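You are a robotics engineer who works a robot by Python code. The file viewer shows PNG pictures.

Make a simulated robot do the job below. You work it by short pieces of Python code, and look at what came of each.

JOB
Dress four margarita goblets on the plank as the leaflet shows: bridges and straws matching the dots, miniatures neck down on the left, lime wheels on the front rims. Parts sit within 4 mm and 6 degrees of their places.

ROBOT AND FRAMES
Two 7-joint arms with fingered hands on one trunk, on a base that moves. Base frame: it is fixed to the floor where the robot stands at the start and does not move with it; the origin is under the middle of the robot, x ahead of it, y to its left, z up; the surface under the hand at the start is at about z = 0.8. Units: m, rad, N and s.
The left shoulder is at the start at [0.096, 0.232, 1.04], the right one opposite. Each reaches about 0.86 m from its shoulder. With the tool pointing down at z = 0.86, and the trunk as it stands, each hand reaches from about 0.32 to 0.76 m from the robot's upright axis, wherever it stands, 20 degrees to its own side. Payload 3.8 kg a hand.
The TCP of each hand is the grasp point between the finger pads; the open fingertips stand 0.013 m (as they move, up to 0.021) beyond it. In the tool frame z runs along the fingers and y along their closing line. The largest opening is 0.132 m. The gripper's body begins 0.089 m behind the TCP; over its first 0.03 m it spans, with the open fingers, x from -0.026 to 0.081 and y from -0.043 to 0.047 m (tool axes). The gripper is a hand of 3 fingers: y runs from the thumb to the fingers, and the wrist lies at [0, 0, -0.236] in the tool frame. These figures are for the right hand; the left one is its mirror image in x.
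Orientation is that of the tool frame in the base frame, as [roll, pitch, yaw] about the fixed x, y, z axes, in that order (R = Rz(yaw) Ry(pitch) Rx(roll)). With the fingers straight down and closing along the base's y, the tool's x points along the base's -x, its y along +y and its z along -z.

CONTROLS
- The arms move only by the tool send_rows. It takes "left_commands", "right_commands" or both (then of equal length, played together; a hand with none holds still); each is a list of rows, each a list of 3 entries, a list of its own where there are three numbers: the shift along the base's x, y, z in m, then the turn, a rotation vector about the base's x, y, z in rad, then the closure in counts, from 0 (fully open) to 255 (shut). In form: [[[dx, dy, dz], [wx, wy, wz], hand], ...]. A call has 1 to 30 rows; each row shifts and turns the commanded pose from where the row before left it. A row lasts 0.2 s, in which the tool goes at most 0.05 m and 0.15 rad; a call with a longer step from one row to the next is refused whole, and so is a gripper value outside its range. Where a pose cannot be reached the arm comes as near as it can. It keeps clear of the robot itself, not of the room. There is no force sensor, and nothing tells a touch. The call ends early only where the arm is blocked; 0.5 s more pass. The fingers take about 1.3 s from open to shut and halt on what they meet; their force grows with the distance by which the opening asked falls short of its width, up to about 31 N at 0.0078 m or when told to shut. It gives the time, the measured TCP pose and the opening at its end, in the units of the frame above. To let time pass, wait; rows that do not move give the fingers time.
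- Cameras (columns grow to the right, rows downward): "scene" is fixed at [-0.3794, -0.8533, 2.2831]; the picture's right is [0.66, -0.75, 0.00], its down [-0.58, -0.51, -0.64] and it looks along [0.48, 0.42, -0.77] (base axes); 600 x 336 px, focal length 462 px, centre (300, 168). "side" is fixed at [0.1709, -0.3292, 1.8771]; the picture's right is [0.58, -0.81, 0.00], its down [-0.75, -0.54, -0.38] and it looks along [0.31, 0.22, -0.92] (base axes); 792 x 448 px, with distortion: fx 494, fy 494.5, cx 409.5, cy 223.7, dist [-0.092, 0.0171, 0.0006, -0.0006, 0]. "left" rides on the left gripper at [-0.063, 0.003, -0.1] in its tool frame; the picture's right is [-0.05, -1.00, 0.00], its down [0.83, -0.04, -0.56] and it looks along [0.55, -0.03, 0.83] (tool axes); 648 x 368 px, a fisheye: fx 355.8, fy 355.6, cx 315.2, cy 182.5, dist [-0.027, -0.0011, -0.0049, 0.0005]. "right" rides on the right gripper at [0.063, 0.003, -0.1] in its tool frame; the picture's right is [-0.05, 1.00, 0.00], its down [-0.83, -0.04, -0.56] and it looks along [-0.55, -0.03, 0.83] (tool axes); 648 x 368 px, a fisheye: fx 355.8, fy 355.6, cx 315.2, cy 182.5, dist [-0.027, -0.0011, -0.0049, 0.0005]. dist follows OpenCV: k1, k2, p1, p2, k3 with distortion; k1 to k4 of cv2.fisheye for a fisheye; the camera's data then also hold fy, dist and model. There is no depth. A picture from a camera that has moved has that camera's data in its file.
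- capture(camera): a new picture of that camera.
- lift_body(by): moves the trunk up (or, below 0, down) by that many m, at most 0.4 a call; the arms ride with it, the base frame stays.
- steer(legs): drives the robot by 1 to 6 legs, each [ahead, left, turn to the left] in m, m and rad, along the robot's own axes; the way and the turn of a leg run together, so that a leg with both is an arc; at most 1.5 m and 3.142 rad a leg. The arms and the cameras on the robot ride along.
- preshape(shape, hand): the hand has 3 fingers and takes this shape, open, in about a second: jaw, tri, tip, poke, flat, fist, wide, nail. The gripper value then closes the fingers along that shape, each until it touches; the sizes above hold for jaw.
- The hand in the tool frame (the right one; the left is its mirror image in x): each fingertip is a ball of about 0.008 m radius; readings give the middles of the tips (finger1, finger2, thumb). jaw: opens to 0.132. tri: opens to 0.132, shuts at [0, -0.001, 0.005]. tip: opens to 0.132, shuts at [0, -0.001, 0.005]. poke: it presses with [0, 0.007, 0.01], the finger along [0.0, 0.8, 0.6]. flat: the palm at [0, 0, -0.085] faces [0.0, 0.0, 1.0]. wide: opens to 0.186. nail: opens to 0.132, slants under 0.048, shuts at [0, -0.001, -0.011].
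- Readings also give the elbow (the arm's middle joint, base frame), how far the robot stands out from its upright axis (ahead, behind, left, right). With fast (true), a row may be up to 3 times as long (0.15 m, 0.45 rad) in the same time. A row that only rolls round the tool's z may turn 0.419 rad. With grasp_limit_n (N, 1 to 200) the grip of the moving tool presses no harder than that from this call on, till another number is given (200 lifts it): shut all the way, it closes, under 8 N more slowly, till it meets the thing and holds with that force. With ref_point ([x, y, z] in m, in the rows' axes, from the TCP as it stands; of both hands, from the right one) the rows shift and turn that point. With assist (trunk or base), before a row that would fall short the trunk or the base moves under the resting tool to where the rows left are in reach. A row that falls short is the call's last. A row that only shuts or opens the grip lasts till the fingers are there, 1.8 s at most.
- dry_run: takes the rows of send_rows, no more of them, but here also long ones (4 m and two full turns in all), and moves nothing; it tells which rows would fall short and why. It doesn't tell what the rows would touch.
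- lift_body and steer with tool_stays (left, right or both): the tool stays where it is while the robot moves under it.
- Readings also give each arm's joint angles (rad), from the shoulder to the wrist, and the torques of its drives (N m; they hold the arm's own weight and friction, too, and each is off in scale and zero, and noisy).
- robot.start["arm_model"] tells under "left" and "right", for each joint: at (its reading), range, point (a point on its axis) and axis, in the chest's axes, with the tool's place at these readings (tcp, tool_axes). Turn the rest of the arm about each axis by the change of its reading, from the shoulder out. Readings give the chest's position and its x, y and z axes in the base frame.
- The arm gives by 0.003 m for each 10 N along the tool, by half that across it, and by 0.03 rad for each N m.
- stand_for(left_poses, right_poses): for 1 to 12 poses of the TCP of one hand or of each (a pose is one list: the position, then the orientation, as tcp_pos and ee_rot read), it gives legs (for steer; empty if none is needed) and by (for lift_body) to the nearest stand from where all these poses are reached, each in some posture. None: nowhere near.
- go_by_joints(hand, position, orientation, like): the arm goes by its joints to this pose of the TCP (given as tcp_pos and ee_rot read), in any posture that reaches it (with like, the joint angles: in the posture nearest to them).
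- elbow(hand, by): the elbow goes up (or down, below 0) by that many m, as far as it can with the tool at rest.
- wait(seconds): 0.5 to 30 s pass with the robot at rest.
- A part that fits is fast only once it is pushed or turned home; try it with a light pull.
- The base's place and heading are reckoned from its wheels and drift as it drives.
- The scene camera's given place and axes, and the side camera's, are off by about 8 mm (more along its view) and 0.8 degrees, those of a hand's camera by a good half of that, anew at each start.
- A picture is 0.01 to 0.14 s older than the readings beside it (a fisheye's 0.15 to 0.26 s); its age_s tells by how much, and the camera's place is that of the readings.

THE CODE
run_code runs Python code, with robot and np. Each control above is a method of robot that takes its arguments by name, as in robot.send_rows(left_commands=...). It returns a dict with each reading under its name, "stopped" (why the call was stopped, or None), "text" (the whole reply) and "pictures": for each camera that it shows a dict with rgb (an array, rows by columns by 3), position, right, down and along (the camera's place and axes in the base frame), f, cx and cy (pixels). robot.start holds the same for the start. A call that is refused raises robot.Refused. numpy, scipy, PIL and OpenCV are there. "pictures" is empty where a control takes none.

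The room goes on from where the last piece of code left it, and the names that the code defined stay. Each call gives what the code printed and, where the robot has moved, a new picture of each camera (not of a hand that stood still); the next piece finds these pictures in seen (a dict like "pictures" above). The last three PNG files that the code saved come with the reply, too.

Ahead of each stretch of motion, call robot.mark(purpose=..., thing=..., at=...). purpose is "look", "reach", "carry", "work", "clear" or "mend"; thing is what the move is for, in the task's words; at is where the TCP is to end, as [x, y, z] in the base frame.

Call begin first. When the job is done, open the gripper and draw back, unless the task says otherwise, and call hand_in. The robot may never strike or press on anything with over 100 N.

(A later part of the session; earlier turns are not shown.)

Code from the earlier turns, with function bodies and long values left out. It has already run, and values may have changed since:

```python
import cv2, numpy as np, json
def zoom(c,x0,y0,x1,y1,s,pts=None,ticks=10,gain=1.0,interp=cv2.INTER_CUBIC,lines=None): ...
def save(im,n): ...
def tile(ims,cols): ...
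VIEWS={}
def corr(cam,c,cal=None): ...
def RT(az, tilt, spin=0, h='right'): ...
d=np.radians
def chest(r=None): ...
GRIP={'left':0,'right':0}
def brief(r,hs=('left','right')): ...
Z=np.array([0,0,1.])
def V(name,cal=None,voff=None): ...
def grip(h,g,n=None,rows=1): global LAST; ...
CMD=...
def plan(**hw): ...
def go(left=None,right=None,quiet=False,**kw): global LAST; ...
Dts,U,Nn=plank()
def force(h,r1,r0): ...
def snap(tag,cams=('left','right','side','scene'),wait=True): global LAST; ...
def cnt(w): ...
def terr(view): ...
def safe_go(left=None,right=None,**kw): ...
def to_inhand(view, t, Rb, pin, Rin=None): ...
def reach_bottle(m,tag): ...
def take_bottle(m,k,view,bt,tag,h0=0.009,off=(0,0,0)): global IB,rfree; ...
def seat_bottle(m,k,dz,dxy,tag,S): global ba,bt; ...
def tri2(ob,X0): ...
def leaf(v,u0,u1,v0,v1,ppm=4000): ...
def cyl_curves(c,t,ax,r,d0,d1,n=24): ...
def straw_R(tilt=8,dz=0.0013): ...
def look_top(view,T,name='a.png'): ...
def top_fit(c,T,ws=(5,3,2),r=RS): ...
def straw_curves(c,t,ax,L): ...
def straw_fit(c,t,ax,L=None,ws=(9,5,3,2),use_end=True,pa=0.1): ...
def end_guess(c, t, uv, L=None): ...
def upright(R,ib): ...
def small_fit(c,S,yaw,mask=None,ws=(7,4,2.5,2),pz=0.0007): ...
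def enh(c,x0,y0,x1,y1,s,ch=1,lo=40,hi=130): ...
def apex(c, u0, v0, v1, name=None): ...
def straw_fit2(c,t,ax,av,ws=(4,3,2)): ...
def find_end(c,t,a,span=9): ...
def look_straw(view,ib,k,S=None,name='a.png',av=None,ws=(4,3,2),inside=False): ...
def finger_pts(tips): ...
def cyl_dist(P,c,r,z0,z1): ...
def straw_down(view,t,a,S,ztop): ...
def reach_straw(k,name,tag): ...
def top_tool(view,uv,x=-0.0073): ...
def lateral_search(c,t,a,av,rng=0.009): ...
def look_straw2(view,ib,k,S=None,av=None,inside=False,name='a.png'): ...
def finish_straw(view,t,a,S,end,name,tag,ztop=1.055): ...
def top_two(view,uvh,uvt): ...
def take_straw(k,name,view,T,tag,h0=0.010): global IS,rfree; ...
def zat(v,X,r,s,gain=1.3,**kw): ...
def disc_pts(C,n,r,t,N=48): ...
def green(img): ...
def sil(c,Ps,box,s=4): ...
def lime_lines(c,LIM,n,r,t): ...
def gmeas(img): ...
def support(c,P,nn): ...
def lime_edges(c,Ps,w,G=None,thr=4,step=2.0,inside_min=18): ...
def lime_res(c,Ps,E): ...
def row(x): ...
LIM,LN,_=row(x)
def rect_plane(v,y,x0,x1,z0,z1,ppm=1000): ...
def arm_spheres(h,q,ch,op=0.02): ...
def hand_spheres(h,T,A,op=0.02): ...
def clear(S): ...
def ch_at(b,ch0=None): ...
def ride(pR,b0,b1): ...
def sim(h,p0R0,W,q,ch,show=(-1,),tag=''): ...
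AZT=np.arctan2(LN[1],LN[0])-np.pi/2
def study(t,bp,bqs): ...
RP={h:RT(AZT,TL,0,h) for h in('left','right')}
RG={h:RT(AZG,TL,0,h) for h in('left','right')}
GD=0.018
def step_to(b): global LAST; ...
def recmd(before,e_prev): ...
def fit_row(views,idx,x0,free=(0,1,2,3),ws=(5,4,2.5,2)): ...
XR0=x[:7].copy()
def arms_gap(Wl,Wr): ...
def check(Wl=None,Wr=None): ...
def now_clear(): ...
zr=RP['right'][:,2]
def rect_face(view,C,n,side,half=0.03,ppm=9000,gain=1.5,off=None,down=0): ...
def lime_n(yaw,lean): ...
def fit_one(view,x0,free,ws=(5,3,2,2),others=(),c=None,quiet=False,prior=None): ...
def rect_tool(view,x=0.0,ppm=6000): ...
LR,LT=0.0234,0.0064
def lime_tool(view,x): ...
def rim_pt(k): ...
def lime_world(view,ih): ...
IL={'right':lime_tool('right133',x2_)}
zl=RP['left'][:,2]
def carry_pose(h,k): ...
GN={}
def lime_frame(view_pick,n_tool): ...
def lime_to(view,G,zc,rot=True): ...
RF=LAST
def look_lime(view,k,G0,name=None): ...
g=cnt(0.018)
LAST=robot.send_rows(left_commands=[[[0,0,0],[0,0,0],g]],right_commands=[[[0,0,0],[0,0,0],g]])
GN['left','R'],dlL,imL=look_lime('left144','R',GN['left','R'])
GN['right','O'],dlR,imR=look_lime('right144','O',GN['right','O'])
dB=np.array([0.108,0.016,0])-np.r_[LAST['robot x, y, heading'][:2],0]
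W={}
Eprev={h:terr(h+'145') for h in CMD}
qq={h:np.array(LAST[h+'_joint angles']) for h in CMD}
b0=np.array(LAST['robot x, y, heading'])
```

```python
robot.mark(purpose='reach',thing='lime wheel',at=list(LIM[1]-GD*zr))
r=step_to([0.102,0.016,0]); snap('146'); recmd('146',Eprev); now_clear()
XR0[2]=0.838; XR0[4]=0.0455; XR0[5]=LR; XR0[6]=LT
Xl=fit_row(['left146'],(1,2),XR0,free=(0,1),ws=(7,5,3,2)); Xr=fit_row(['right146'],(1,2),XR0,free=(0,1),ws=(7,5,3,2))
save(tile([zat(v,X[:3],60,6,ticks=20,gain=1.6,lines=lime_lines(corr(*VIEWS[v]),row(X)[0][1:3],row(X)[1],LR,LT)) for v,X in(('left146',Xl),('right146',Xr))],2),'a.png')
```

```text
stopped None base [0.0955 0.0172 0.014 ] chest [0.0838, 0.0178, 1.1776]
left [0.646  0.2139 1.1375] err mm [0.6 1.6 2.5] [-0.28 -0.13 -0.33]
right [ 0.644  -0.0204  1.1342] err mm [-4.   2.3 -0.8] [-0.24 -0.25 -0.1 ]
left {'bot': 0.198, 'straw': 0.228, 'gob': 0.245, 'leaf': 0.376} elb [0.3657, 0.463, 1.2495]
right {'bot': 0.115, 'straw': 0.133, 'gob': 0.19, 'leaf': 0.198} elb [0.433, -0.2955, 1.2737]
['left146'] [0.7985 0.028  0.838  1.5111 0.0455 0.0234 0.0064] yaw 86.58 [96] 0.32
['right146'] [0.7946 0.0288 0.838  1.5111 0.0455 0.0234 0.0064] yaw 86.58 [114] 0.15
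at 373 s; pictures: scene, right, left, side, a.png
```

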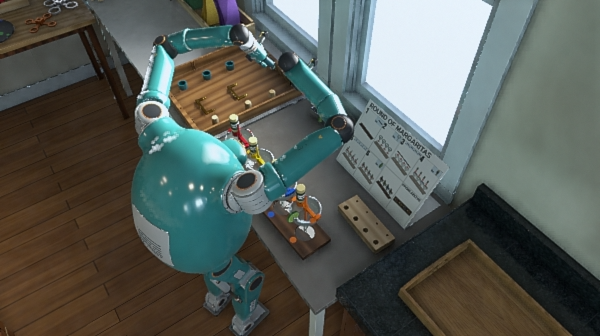

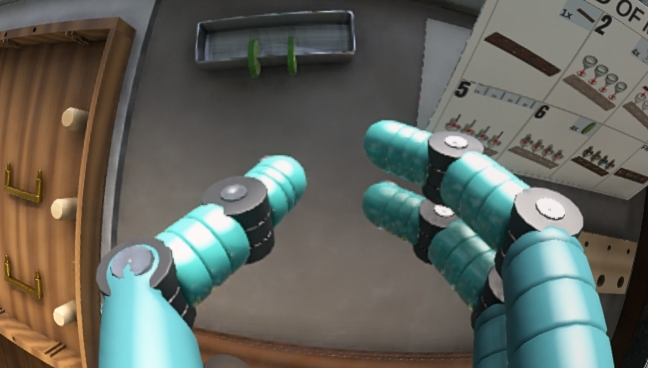

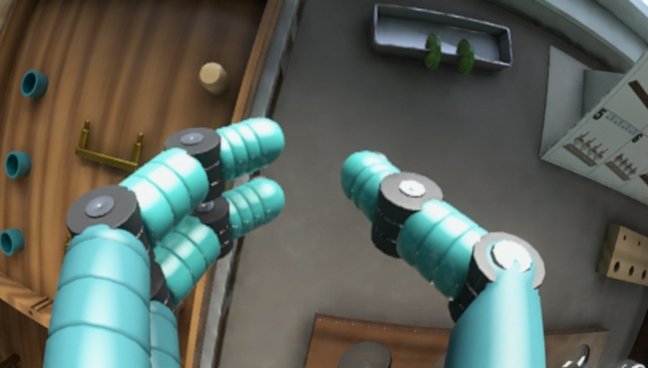

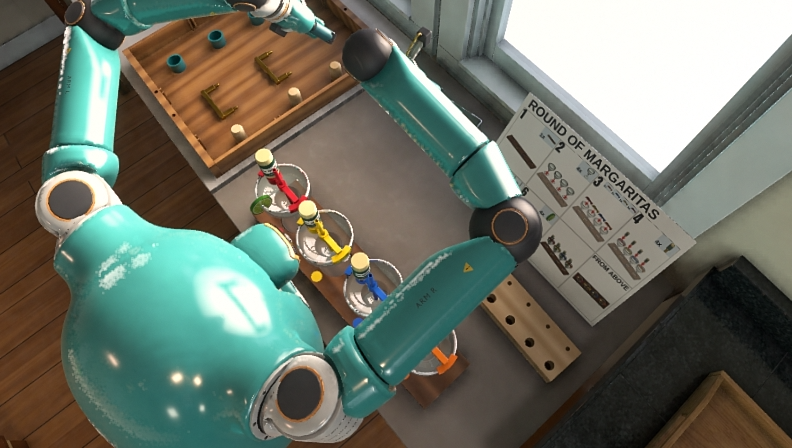

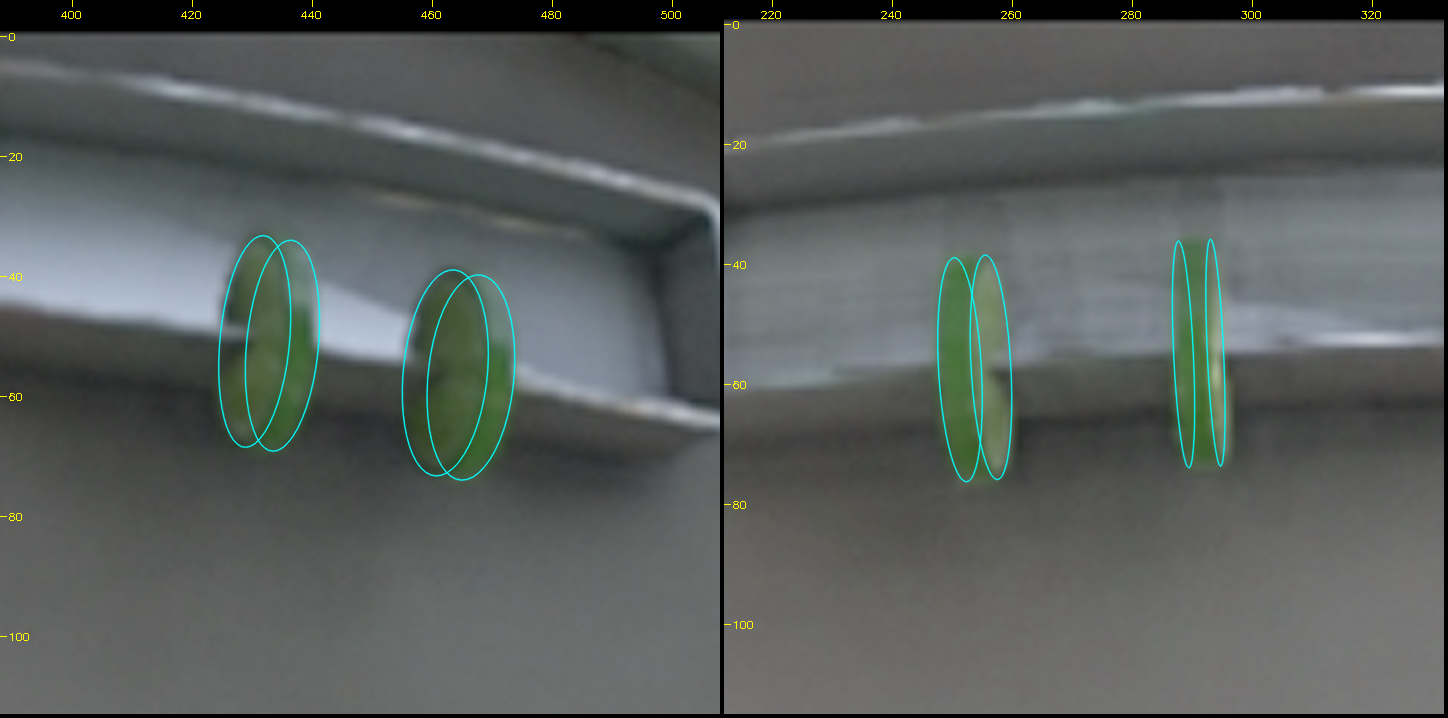

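```python
L1=row(Xr)[0][1]; L2=row(Xl)[0][2]; print(L1,L2)
for t in(32,35,37):
    Rr,Rl=RT(AZT,d(t),0,'right'),RT(AZT,d(t),0,'left'); z_=Rr[:,2]
    pg1=L1-0.0172*z_; pg2=L2-0.0172*z_; print('tilt',t)
    Wr=[dict(p=pg1-0.10*z_,R=Rr,v=0.04,b=0.03),dict(p=pg1-0.03*z_,v=0.022),dict(p=pg1,v=0.02)]
    Wl=[dict(p=pg2-0.085*z_+0.125*LN,R=Rl,v=0.04)]
    check(Wl,Wr)
    sim('left',CMD['left'],Wl+[dict(p=pg2-0.05*z_),dict(p=pg2)],np.array(LAST['left_joint angles']),chest())
    print(robot.dry_run(**{k:v for k,v in plan(left=Wl+[dict(p=pg2-0.05*z_),dict(p=pg2)])[1].items()})['text'][:200])
```

```text
[0.7932 0.0061 0.838 ] [0.7998 0.0507 0.838 ]
tilt 32
 left 7 err 0.0000 q [ 1.41  0.79 -1.18  1.39 -2.13  1.15 -0.66] elb [0.41 0.39 1.14] q2max 1.11 q4 1.39..1.83 q6max 1.51 {'bot': (0.125, 6), 'straw': (0.164, 6), 'gob': (0.162, 6), 'leaf': (0.268, 6)}
 right 11 err 0.0000 q [ 1.52  0.28 -1.37  0.8  -2.16  1.05 -0.48] elb [ 0.44 -0.18  1.12] q2max 0.73 q4 0.80..1.65 q6max 1.61 {'bot': (0.034, 10), 'straw': (0.054, 10), 'gob': (0.1, 10), 'leaf': (0.097, 8)}
gap between arms (np.float64(0.057), 10)
every row is in reach
left fingertips at the last pose, as now bent (base frame): [[0.77, 0.195, 0.927], [0.749, 0.197, 0.914], [0.757, 0.161, 0.921]]
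right fingertips at the last pose, as now bent (base frame): [[0.795, -0.01, 0.853], [0.774, -0.009, 0.841], [0.786, 0.026, 0.848]]
 left 11 err 0.0001 q [ 1.46  0.31 -1.24  0.82 -2.2   1.01 -0.7 ] elb [0.44 0.24 1.11] q2max 1.12 q4 0.82..1.83 q6max 1.51 {'bot': (0.028, 10), 'straw': (0.068, 10), 'gob': (0.08, 10), 'leaf': (0.14, 9)}
every row is in reach
left fingertips at the last pose, as now bent (base frame): [[0.807, 0.068, 0.855], [0.787, 0.069, 0.842], [0.795, 0.034, 0.848]]
tilt 35
 left 7 err 0.0000 q [ 1.38  0.82 -1.19  1.47 -2.21  1.12 -0.59] elb [0.41 0.4  1.14] q2max 1.12 q4 1.47..1.84 q6max 1.50 {'bot': (0.118, 6), 'straw': (0.157, 6), 'gob': (0.153, 6), 'leaf': (0.267, 6)}
 right 11 err 0.0000 q [ 1.51  0.3  -1.39  0.88 -2.24  1.03 -0.39] elb [ 0.44 -0.19  1.12] q2max 0.73 q4 0.88..1.65 q6max 1.61 {'bot': (0.031, 10), 'straw': (0.056, 10), 'gob': (0.1, 10), 'leaf': (0.096, 8)}
gap between arms (np.float64(0.057), 10)
every row is in reach
left fingertips at the last pose, as now bent (base frame): [[0.765, 0.195, 0.925], [0.746, 0.197, 0.911], [0.753, 0.161, 0.918]]
right fingertips at the last pose, as now bent (base frame): [[0.794, -0.01, 0.853], [0.773, -0.009, 0.84], [0.785, 0.026, 0.848]]
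 left 11 err 0.0001 q [ 1.44  0.34 -1.25  0.9  -2.28  1.   -0.62] elb [0.44 0.26 1.1 ] q2max 1.12 q4 0.90..1.84 q6max 1.51 {'bot': (0.032, 10), 'straw': (0.071, 10), 'gob': (0.076, 10), 'leaf': (0.14, 9)}
every row is in reach
left fingertips at the last pose, as now bent (base frame): [[0.806, 0.068, 0.855], [0.787, 0.069, 0.841], [0.794, 0.034, 0.848]]
tilt 37
 left 7 err 0.0000 q [ 1.36  0.83 -1.19  1.51 -2.26  1.11 -0.55] elb [0.4  0.41 1.14] q2max 1.12 q4 1.51..1.84 q6max 1.50 {'bot': (0.113, 6), 'straw': (0.152, 6), 'gob': (0.145, 6), 'leaf': (0.267, 6)}
 right 11 err 0.0000 q [ 1.5   0.32 -1.41  0.93 -2.29  1.03 -0.33] elb [ 0.44 -0.2   1.12] q2max 0.73 q4 0.93..1.66 q6max 1.61 {'bot': (0.029, 10), 'straw': (0.058, 10), 'gob': (0.1, 10), 'leaf': (0.096, 8)}
gap between arms (np.float64(0.057), 10)
every row is in reach
left fingertips at the last pose, as now bent (base frame): [[0.762, 0.196, 0.923], [0.743, 0.198, 0.909], [0.75, 0.162, 0.916]]
right fingertips at the last pose, as now bent (base frame): [[0.793, -0.01, 0.853], [0.773, -0.009, 0.84], [0.784, 0.026, 0.848]]
 left 11 err 0.0001 q [ 1.42  0.35 -1.26  0.95 -2.34  0.99 -0.57] elb [0.43 0.26 1.1 ] q2max 1.12 q4 0.95..1.84 q6max 1.50 {'bot': (0.033, 10), 'straw': (0.072, 10), 'gob': (0.073, 10), 'leaf': (0.139, 9)}
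every row is in reach
left fingertips at the last pose, as now bent (base frame): [[0.806, 0.068, 0.855], [0.787, 0.07, 0.84], [0.794, 0.034, 0.848]]
at 373 s; pictures: scene, side
```

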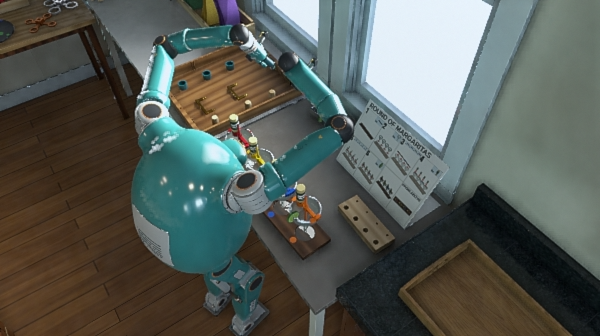

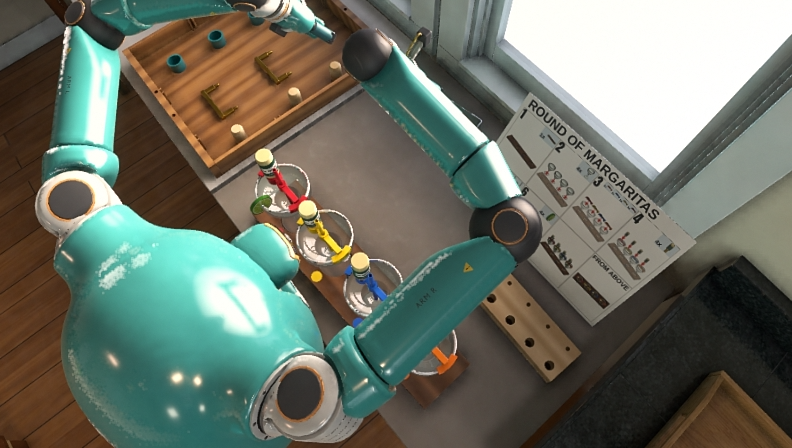

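```python
pg1=L1-0.0172*zr+[0.002,-0.002,0]; pg2=L2-0.0172*zr
Wr=[dict(p=pg1-0.10*zr,R=RP['right'],v=0.04,b=0.03,g=cnt(0.018)),dict(p=pg1-0.026*zr,v=0.022)]
Wl=[dict(p=pg2-0.085*zr+0.125*LN,R=RP['left'],v=0.04,g=cnt(0.018))]
robot.mark(purpose='reach',thing='lime wheel',at=list(pg1))
safe_go(left=Wl,right=Wr); snap('147'); now_clear(); print(terr('right147'),terr('left147'))
x0_,E=fit_one('right147',np.r_[L1,d(86.7),0,LR,LT],(0,1,3),ws=(8,5,3,2)); x0b,_=fit_one('right147',x0_,(0,1,2,3)); lime_tool('right147',x0_)
c=corr(*VIEWS['right147']); save(zoom(c,260,40,420,210,5,pts=E[:,1:3],lines=lime_lines(c,[x0_[:3]],lime_n(*x0_[3:5]),*x0_[5:]),ticks=20),'a.png')
```

```text
left rows 10 err mm [3.7 0.2 1. ] deg [-0.21  0.27 -0.07]
right rows 10 err mm [-4.3  1.5 -1.3] deg [ 0.01 -0.32  0.  ]
t 375.5 stopped None chest [0.0843, 0.0178, 1.1776] base [0.0956, 0.0172, 0.014]
left [0.7569, 0.1789, 0.9257] [-3.137, 0.554, 3.083] open 0.0167 tips [[-0.013, 0.0173, 0.0041], [0.0124, 0.0164, 0.0053], [0.0005, -0.0179, 0.0046]] 
   q [1.407, 0.782, -1.169, 1.367, -2.121, 1.145, -0.686] tq [16.45, 5.94, 5.31, 1.68, -0.38, -0.36, -0.08] elb [0.4124, 0.3902, 1.1422]
right [0.7681, 0.007, 0.8733] [-3.141, -0.564, -0.06] open 0.0166 tips [[0.0127, 0.016, 0.006], [-0.0122, 0.0171, 0.0051], [-0.0004, -0.0174, 0.0046]] 
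   q [1.536, 0.354, -1.372, 0.976, -2.178, 1.114, -0.394] tq [18.44, 5.16, 4.82, 0.74, -0.52, -0.23, 0.05] elb [0.4477, -0.2045, 1.1304]
left {'bot': 0.125, 'straw': 0.165, 'gob': 0.163, 'leaf': 0.267} elb [0.4124, 0.3902, 1.1422]
right {'bot': 0.037, 'straw': 0.067, 'gob': 0.115, 'leaf': 0.094} elb [0.4472, -0.2064, 1.133]
(array([-0.0047,  0.0009, -0.0005]), array([ 0.0013, -0.0041, -0.0003])) (array([0.0032, 0.0005, 0.0008]), array([-0.0032,  0.003 , -0.0015]))
right147 [0.7931 0.0046 0.838 ] yaw 87.37 lean 0.00 r 0.0234 t 0.0064 218 0.27
right147 [0.7929 0.0047 0.8389] yaw 86.26 lean 0.00 r 0.0234 t 0.0064 242 0.26
  in tool [ 2.3  0.3 44.2] normal [-0.013 -1.    -0.006]
at 376 s; pictures: scene, right, left, side, a.png
```

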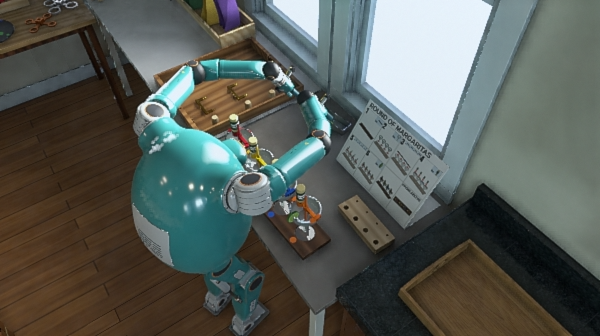

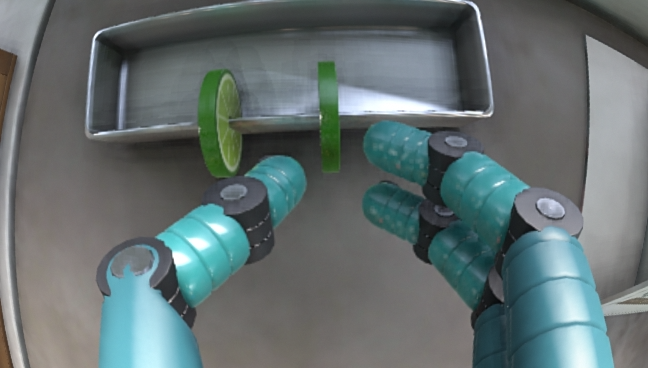

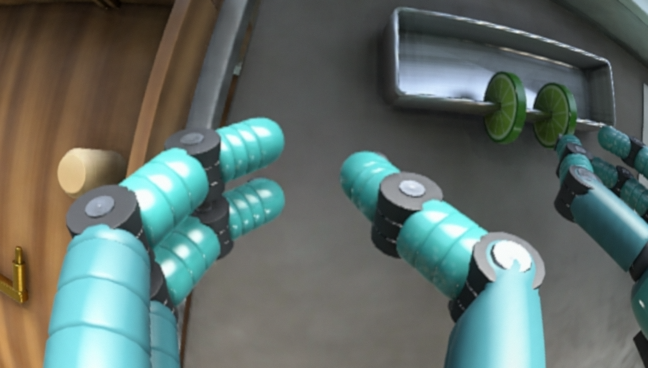

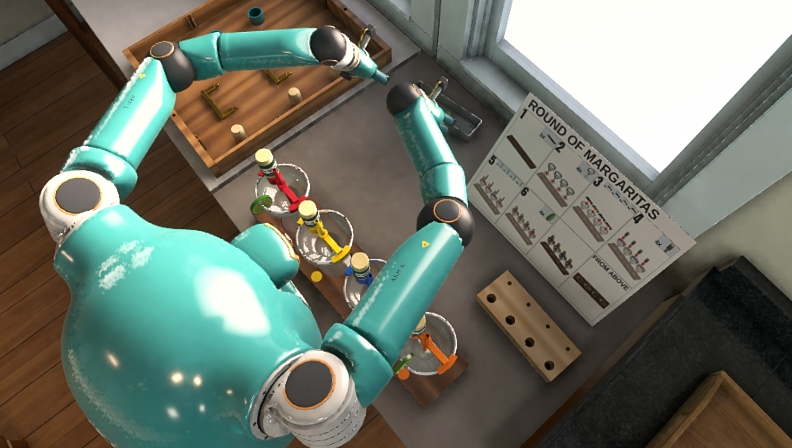

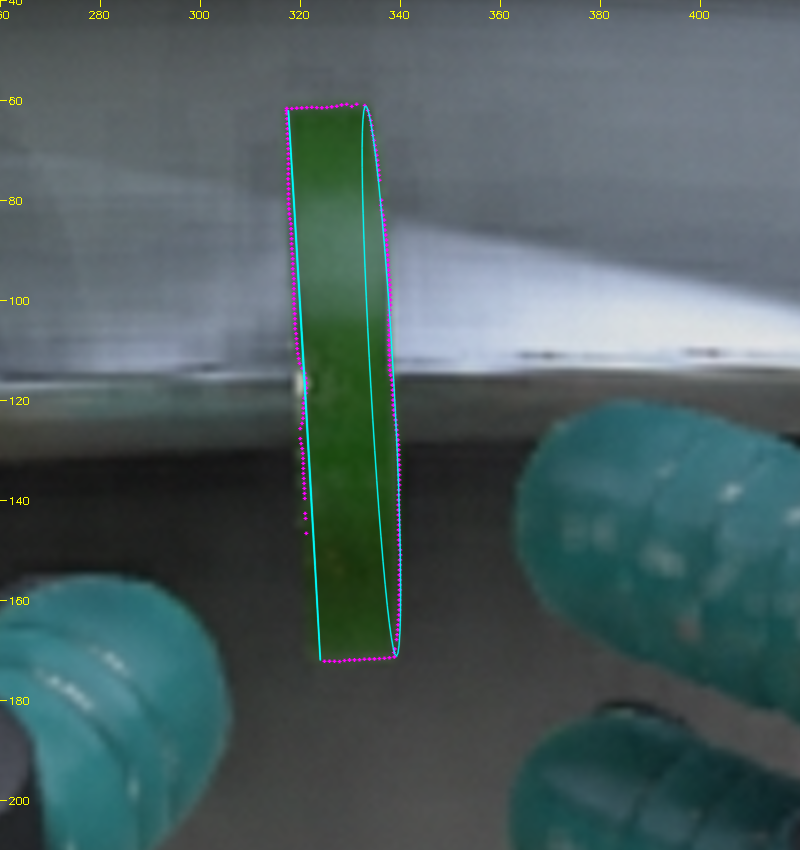

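```python
xm=0.5*(x0_+x0b)
pn,Rn=to_inhand('right147',xm[:3],None,[0.0005,0.0005,0.0172])
go(right=[dict(p=pn-0.012*zr,v=0.012,b=0.003),dict(p=pn,v=0.007)],quiet=True); snap('148',('right',)); now_clear(); print(terr('right148'))
x1_,E=fit_one('right148',np.r_[xm[:3],d(86.7),0,LR,LT],(0,1,2,3)); C,n=lime_tool('right148',x1_)
assert abs(C[0])<0.003 and abs(C[1]-0.0005)<0.002 and abs(C[2]-0.0172)<0.002
grip('right',255,8); snap('149',('right','left'))
x2_,E=fit_one('right149',x1_,(0,1,2,3)); IL['right']=lime_tool('right149',x2_)
c=corr(*VIEWS['right149'])
save(tile([zoom(c,260,60,420,230,5,pts=E[:,1:3],lines=lime_lines(c,[x2_[:3]],lime_n(*x2_[3:5]),*x2_[5:]),ticks=20),zoom(V('left149'),500,50,648,220,5,ticks=20,gain=1.6)],2),'a.png')
```

```text
right rows 4 err mm [-1.5  2.2 -0.9] deg [ 0.01 -0.32  0.  ]
left {'bot': 0.125, 'straw': 0.165, 'gob': 0.163, 'leaf': 0.267} elb [0.4124, 0.3902, 1.1422]
right {'bot': 0.034, 'straw': 0.053, 'gob': 0.1, 'leaf': 0.098} elb [0.4437, -0.1805, 1.1183]
(array([-0.0017,  0.0025, -0.0005]), array([ 0.0021, -0.0059, -0.0006]))
right148 [0.7946 0.0058 0.8382] yaw 87.10 lean 0.00 r 0.0234 t 0.0064 299 0.33
  in tool [-0.8  1.1 16.7] normal [-0.01  -1.    -0.003]
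t 379.1 stopped None chest [0.0834, 0.0167, 1.1778] base [0.0956, 0.0172, 0.014]
right [0.7868, 0.0065, 0.8524] [-3.141, -0.564, -0.06] open 0.0028 tips [[0.012, 0.009, 0.0058], [-0.0118, 0.0097, 0.0047], [-0.0003, -0.0106, 0.0038]] 
   q [1.52, 0.272, -1.37, 0.789, -2.161, 1.035, -0.483] tq [19.24, 4.05, 4.27, 0.46, -0.43, -0.22, 0.01] elb [0.4437, -0.1805, 1.1183]
right149 [0.7944 0.0063 0.8381] yaw 88.55 lean 0.00 r 0.0234 t 0.0064 171 0.33
  in tool [-1.2  0.5 16.7] normal [-0.031 -0.999 -0.017]
at 380 s; pictures: scene, right, side, a.png
```

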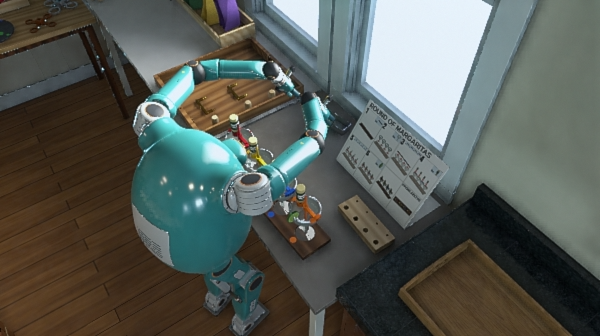

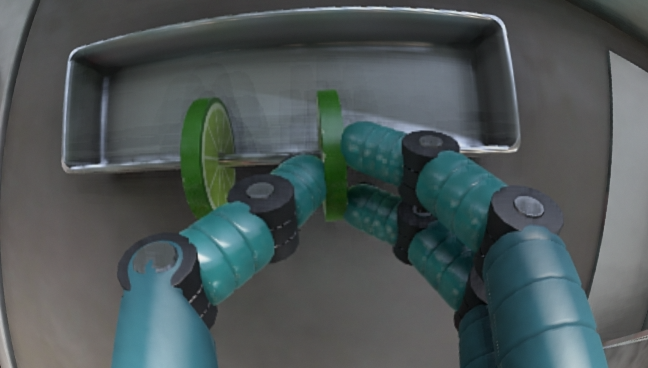

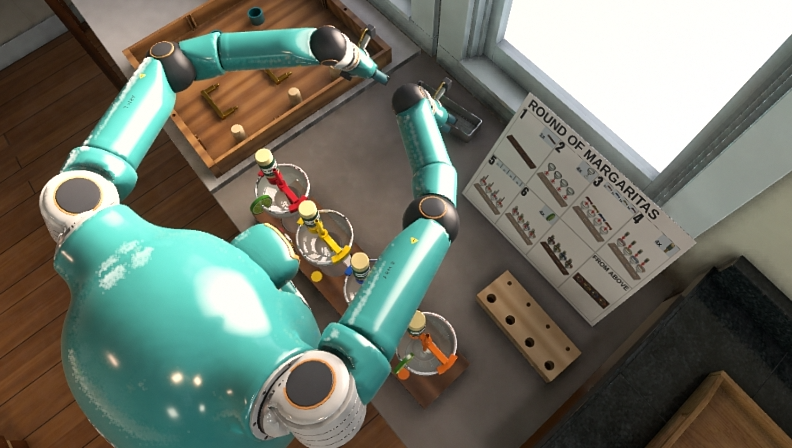

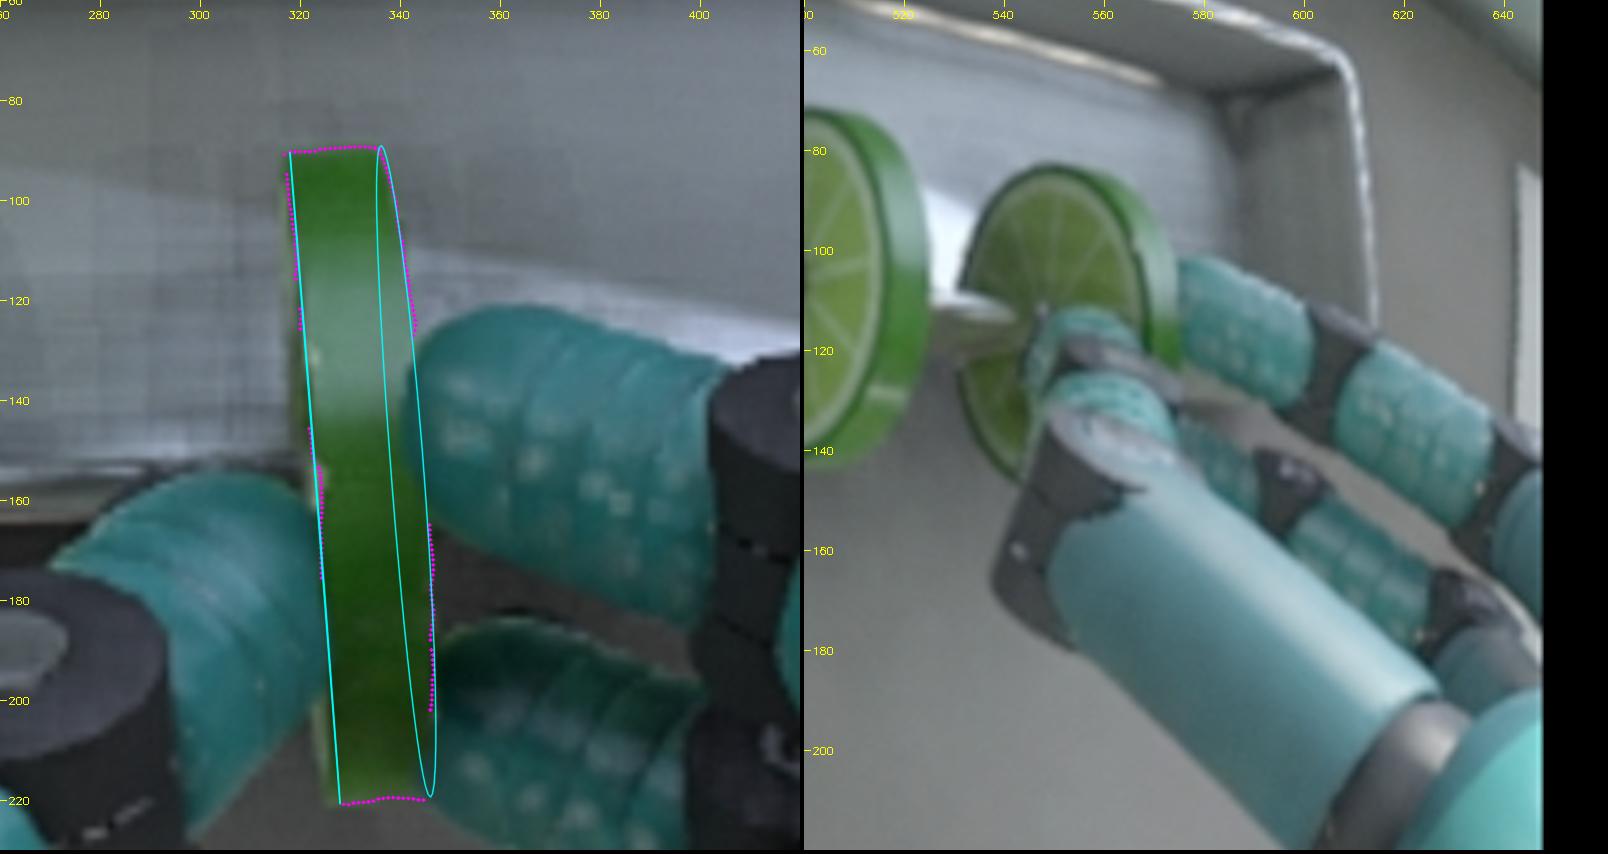

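```python
BQ=np.array([-0.17,0.017,0.0]); dB=np.r_[np.array(LAST['robot x, y, heading'])[:2]-BQ[:2],0]
x3L,E=fit_one('left149',np.r_[L2,d(86.7),0,LR,LT],(0,1,3),ws=(8,5,3,2))
pn,_=to_inhand('left149',x3L[:3],None,[0,0.0,0.0172])
robot.mark(purpose='carry',thing='lime wheel',at=list(rim_pt('B')-0.003*Z-GD*RG['right'][:,2]))
p=CMD['right'][0]
Wr=[dict(p=p+[-0.0005,0.0005,0.028],v=0.007,b=0.003),dict(p=p+[-0.003,0.0,0.06],v=0.025,b=0.02),dict(p=[0.71,-0.04,1.04],v=0.045,b=0.06),dict(p=carry_pose('right','B')-0.005*U,R=RG['right'],v=0.045)]
pl=CMD['left'][0]
Wl=[dict(p=pl+0.004*(pn-0.05*zl-pl)/np.linalg.norm(pn-0.05*zl-pl),v=0.0007,b=0.001),dict(p=pn-0.055*zl,v=0.03,b=0.02),dict(p=pn-0.026*zl,v=0.015)]
check(Wl,Wr)
safe_go(left=Wl,right=Wr); snap('150'); now_clear(); print(terr('left150'))
x4,E=fit_one('left150',x3L,(0,1,3),ws=(8,5,3,2)); x4b,E=fit_one('left150',x4,(0,1,2,3)); lime_tool('left150',x4)
c=corr(*VIEWS['left150'])
save(zoom(c,230,40,390,210,5,pts=E[:,1:3],lines=lime_lines(c,[x4[:3]],lime_n(*x4[3:5]),*x4[5:]),ticks=20),'a.png')
```

```text
left149 [0.7984 0.0516 0.838 ] yaw 86.91 lean 0.00 r 0.0234 t 0.0064 129 0.19
 left 12 err 0.0000 q [ 1.46  0.4  -1.24  1.01 -2.22  1.1  -0.61] elb [0.44 0.27 1.11] q2max 0.79 q4 1.01..1.39 q6max 1.17 {'bot': (0.046, 11), 'straw': (0.085, 11), 'gob': (0.094, 11), 'leaf': (0.138, 10)}
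 right 15 err 0.0001 q [ 1.8   1.1  -1.06  2.19 -1.72  1.78  0.1 ] elb [ 0.38 -0.4   1.29] q2max 1.10 q4 0.77..2.19 q6max 1.78 {'bot': (0.036, 0), 'straw': (0.054, 0), 'gob': (0.102, 0), 'leaf': (0.091, 6)}
gap between arms (np.float64(0.045), 10)
every row is in reach
left fingertips at the last pose, as now bent (base frame): [[0.788, 0.07, 0.876], [0.768, 0.071, 0.863], [0.776, 0.035, 0.87]]
right fingertips at the last pose, as now bent (base frame): [[0.545, -0.139, 1.136], [0.524, -0.135, 1.124], [0.538, -0.118, 1.131]]
left rows 15 err mm [ 3.8  1.9 -0.6] deg [-0.26  0.22 -0.16]
right rows 15 err mm [-4.2  2.9  1. ] deg [-0.21 -0.16  0.07]
t 383.2 stopped None chest [0.0833, 0.0169, 1.1781] base [0.0956, 0.0172, 0.014]
left [0.7761, 0.0543, 0.8731] [-3.136, 0.555, 3.082] open 0.0167 tips [[-0.013, 0.0173, 0.0041], [0.0124, 0.0164, 0.0053], [0.0005, -0.0179, 0.0046]] 
   q [1.464, 0.387, -1.236, 0.984, -2.206, 1.082, -0.632] tq [18.39, 4.55, 4.37, 2.2, -0.23, -0.23, -0.14] elb [0.4382, 0.268, 1.1148]
right [0.5316, -0.1253, 1.136] [3.138, -0.562, -0.198] open 0.0018 tips [[0.012, 0.009, 0.0058], [-0.0118, 0.0097, 0.0047], [-0.0003, -0.0106, 0.0038]] 
   q [1.829, 1.103, -1.086, 2.208, -1.705, 1.759, 0.115] tq [12.98, 2.82, 5.45, -2.01, -0.45, 0.16, -0.06] elb [0.38, -0.3951, 1.2946]
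left {'bot': 0.045, 'straw': 0.085, 'gob': 0.095, 'leaf': 0.139} elb [0.4382, 0.268, 1.1148]
right {'bot': 0.133, 'straw': 0.146, 'gob': 0.186, 'leaf': 0.255} elb [0.38, -0.3951, 1.2946]
(array([ 0.004 ,  0.0028, -0.0004]), array([-0.0053,  0.0023, -0.0008]))
left150 [0.7992 0.0516 0.838 ] yaw 86.93 lean 0.00 r 0.0234 t 0.0064 249 0.16
left150 [0.7992 0.0516 0.8382] yaw 87.00 lean 0.00 r 0.0234 t 0.0064 250 0.18
  in tool [-0.9 -2.  42.1] normal [ 0.003  1.    -0.008]
at 384 s; pictures: scene, right, left, side, a.png
```

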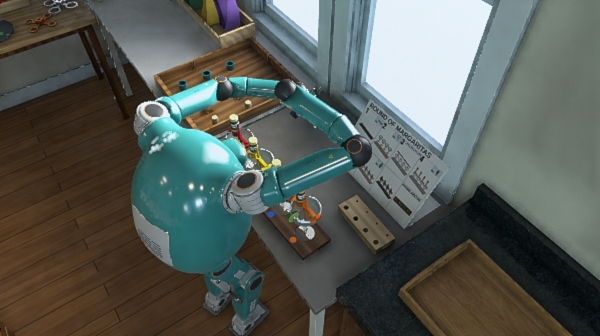

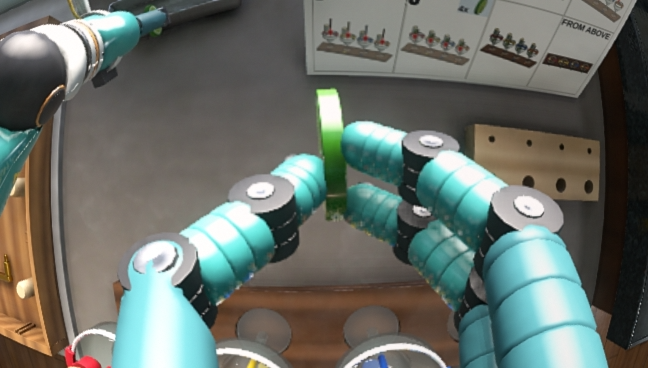

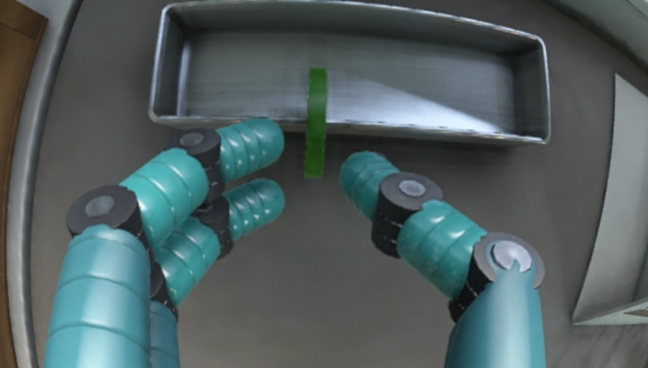

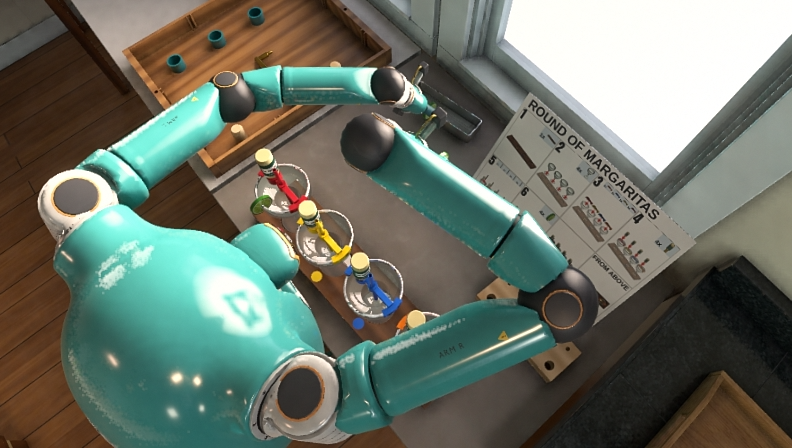

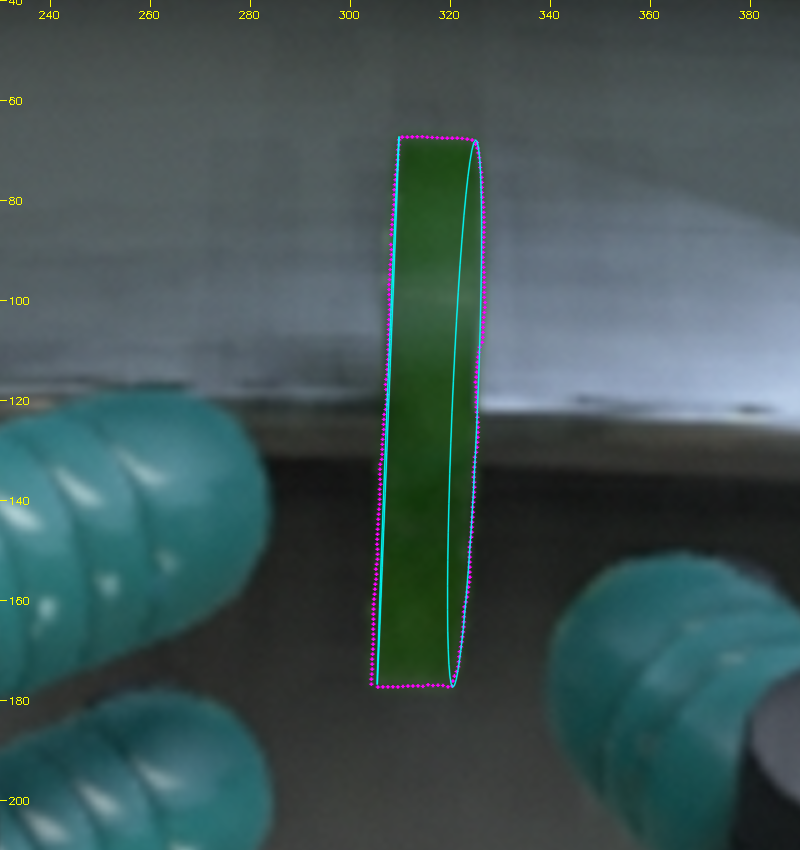

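```python
pn,Rn=to_inhand('left150',x4[:3],None,[-0.0003,0.0002,0.0172])
robot.mark(purpose='reach',thing='lime wheel',at=list(pn))
go(left=[dict(p=pn-0.012*zl,v=0.012,b=0.003),dict(p=pn,v=0.007)],quiet=True); snap('151',('left',)); now_clear(); print(terr('left151'))
x4,E=fit_one('left151',x4,(0,1,2,3)); C,n=lime_tool('left151',x4)
assert abs(C[0])<0.003 and abs(C[1]-0.0003)<0.002 and abs(C[2]-0.0172)<0.002
grip('left',255,8); snap('152',('left','right'))
x5,E=fit_one('left152',x4,(0,1,2,3)); IL['left']=lime_tool('left152',x5)
c=corr(*VIEWS['left152'])
x6,E6=fit_one('right152',lime_world('right152',IL['right']),(0,1,2,3)); lime_tool('right152',x6); c6=corr(*VIEWS['right152'])
save(tile([zoom(c,230,60,390,230,5,pts=E[:,1:3],lines=lime_lines(c,[x5[:3]],lime_n(*x5[3:5]),*x5[5:]),ticks=20),zoom(c6,250,60,410,230,5,ticks=20)],2),'a.png')
```

```text
left rows 4 err mm [1.3 1.1 1.4] deg [-0.27  0.1  -0.16]
left {'bot': 0.029, 'straw': 0.069, 'gob': 0.08, 'leaf': 0.139} elb [0.4355, 0.2466, 1.1094]
right {'bot': 0.133, 'straw': 0.147, 'gob': 0.186, 'leaf': 0.256} elb [0.38, -0.3951, 1.2946]
(array([0.0006, 0.0009, 0.0014]), array([-0.0027,  0.0033, -0.0033]))
left151 [0.7984 0.0503 0.8402] yaw 86.56 lean 0.00 r 0.0234 t 0.0064 293 0.40
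  in tool [-2.8  0.9 18.2] normal [ 0.001  1.    -0.004]
t 386.6 stopped None chest [0.0832, 0.0167, 1.1781] base [0.0956, 0.0172, 0.014]
left [0.7871, 0.0504, 0.854] [-3.136, 0.555, 3.082] open 0.0013 tips [[-0.012, 0.0104, 0.006], [0.0119, 0.0106, 0.0056], [0.0, -0.0092, 0.0039]] 
   q [1.457, 0.318, -1.241, 0.843, -2.199, 1.019, -0.688] tq [18.26, 3.51, 3.34, 1.5, -0.3, -0.26, -0.13] elb [0.4355, 0.2466, 1.1094]
left152 [0.7984 0.0493 0.8399] yaw 85.79 lean 0.00 r 0.0234 t 0.0064 172 0.35
  in tool [-2.7 -0.1 18.5] normal [-0.01   1.     0.003]
right152 [ 0.5409 -0.1278  1.122 ] yaw 78.94 lean -0.39 r 0.0234 t 0.0064 130 0.31
  in tool [-0.4  0.5 15.7] normal [-0.006 -1.    -0.001]
at 387 s; pictures: scene, left, side, a.png
```

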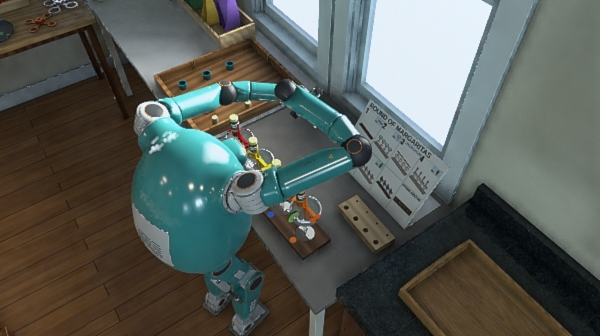

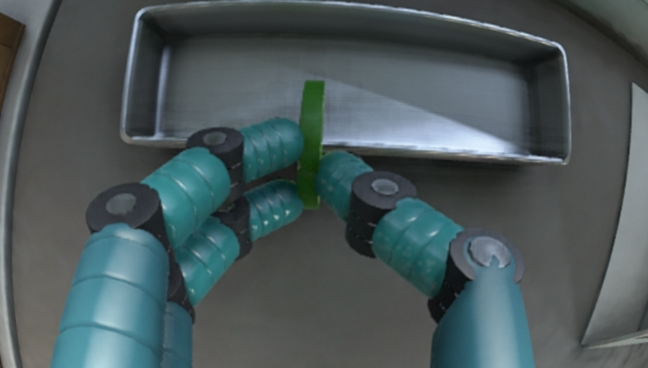

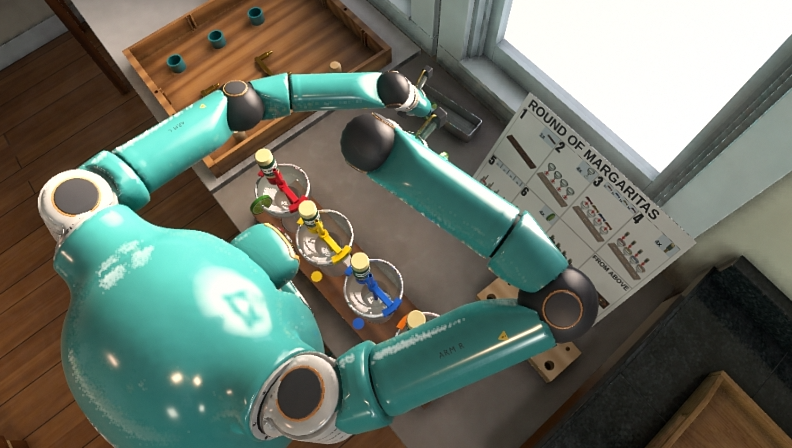

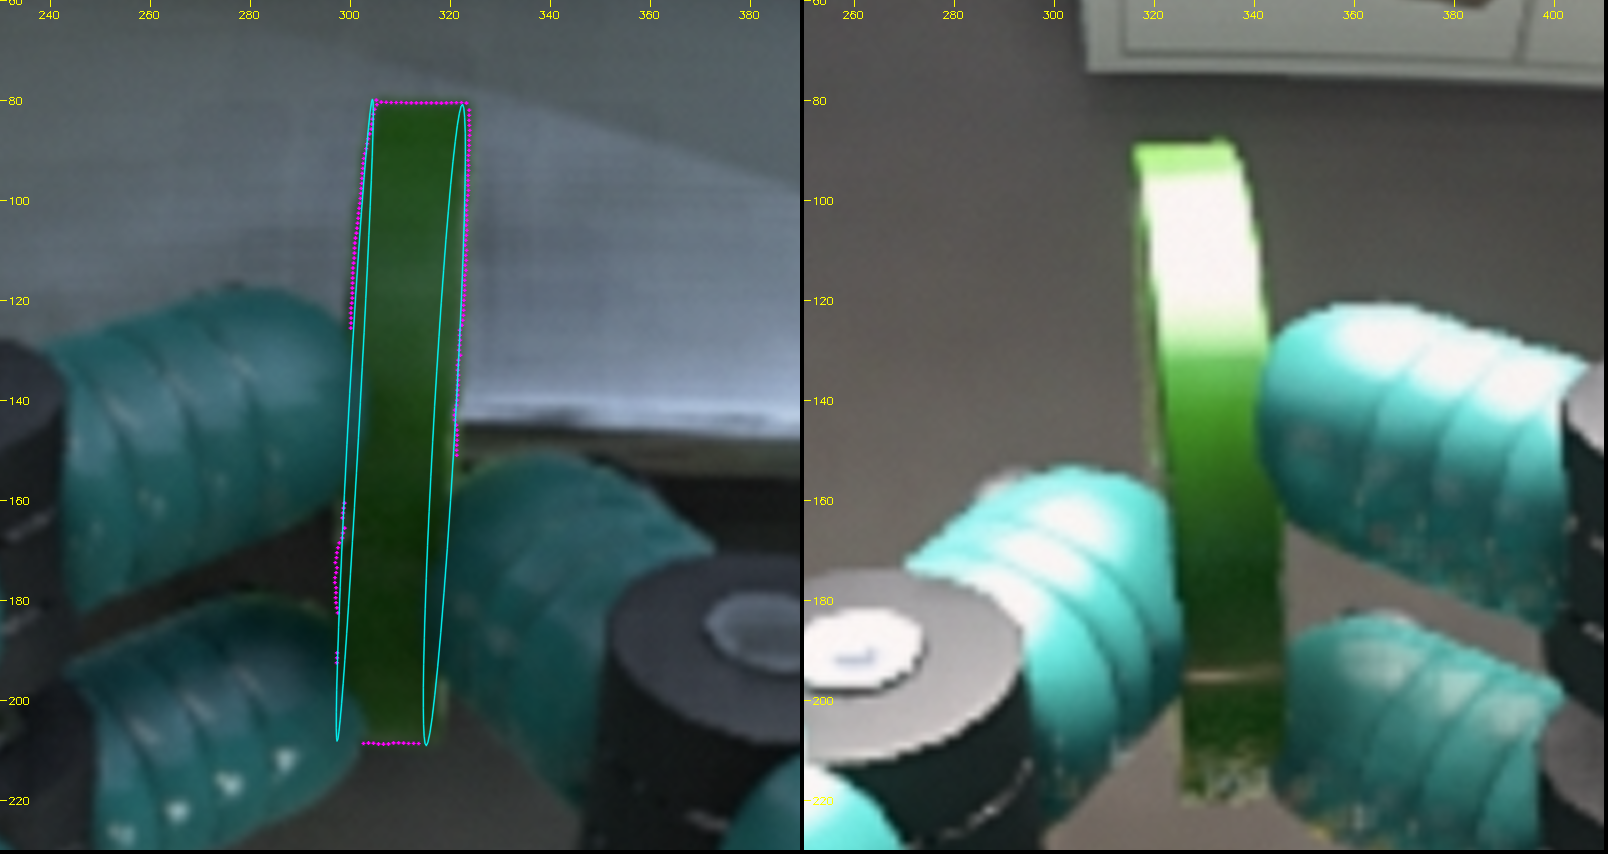

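```python
p=CMD['left'][0]
Wl=[dict(p=p+[0,0,0.028],v=0.007,b=0.003),dict(p=p+[-0.004,0.001,0.06],v=0.025,b=0.02),dict(p=[0.71,0.055,1.05],v=0.045,b=0.06),dict(p=carry_pose('left','Y')+0.005*U,R=RG['left'],v=0.045)]
check(Wl,None)
# the same relative poses as at the placing, tested from here
SS1,_=plan(left=Wl); 
Wl2=Wl+[dict(p=rim_pt('Y')-0.003*Z-GD*RG['left'][:,2]+dB)]; Wr2=[dict(p=rim_pt('B')-0.003*Z-GD*RG['right'][:,2]+dB)]
arms_gap(Wl2,Wr2); print(robot.dry_run(**plan(left=Wl2,right=Wr2)[1])['text'])
```

```text
left 14 err 0.0001 q [ 1.78  0.7  -0.98  1.91 -1.87  1.71 -0.25] elb [0.43 0.33 1.25] q2max 0.70 q4 0.86..1.91 q6max 1.71 {'bot': (0.03, 0), 'straw': (0.07, 0), 'gob': (0.082, 0), 'leaf': (0.138, 1)}
gap between arms (np.float64(0.02), 13)
every row is in reach
left fingertips at the last pose, as now bent (base frame): [[0.583, 0.027, 1.137], [0.563, 0.031, 1.124], [0.568, 0.011, 1.132]]
gap between arms (np.float64(0.01), 15)
every row is in reach
left fingertips at the last pose, as now bent (base frame): [[0.582, 0.022, 0.995], [0.562, 0.026, 0.982], [0.567, 0.006, 0.99]]
right fingertips at the last pose, as now bent (base frame): [[0.546, -0.134, 0.994], [0.526, -0.131, 0.982], [0.539, -0.113, 0.989]]
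at 387 s; pictures: scene, side
```

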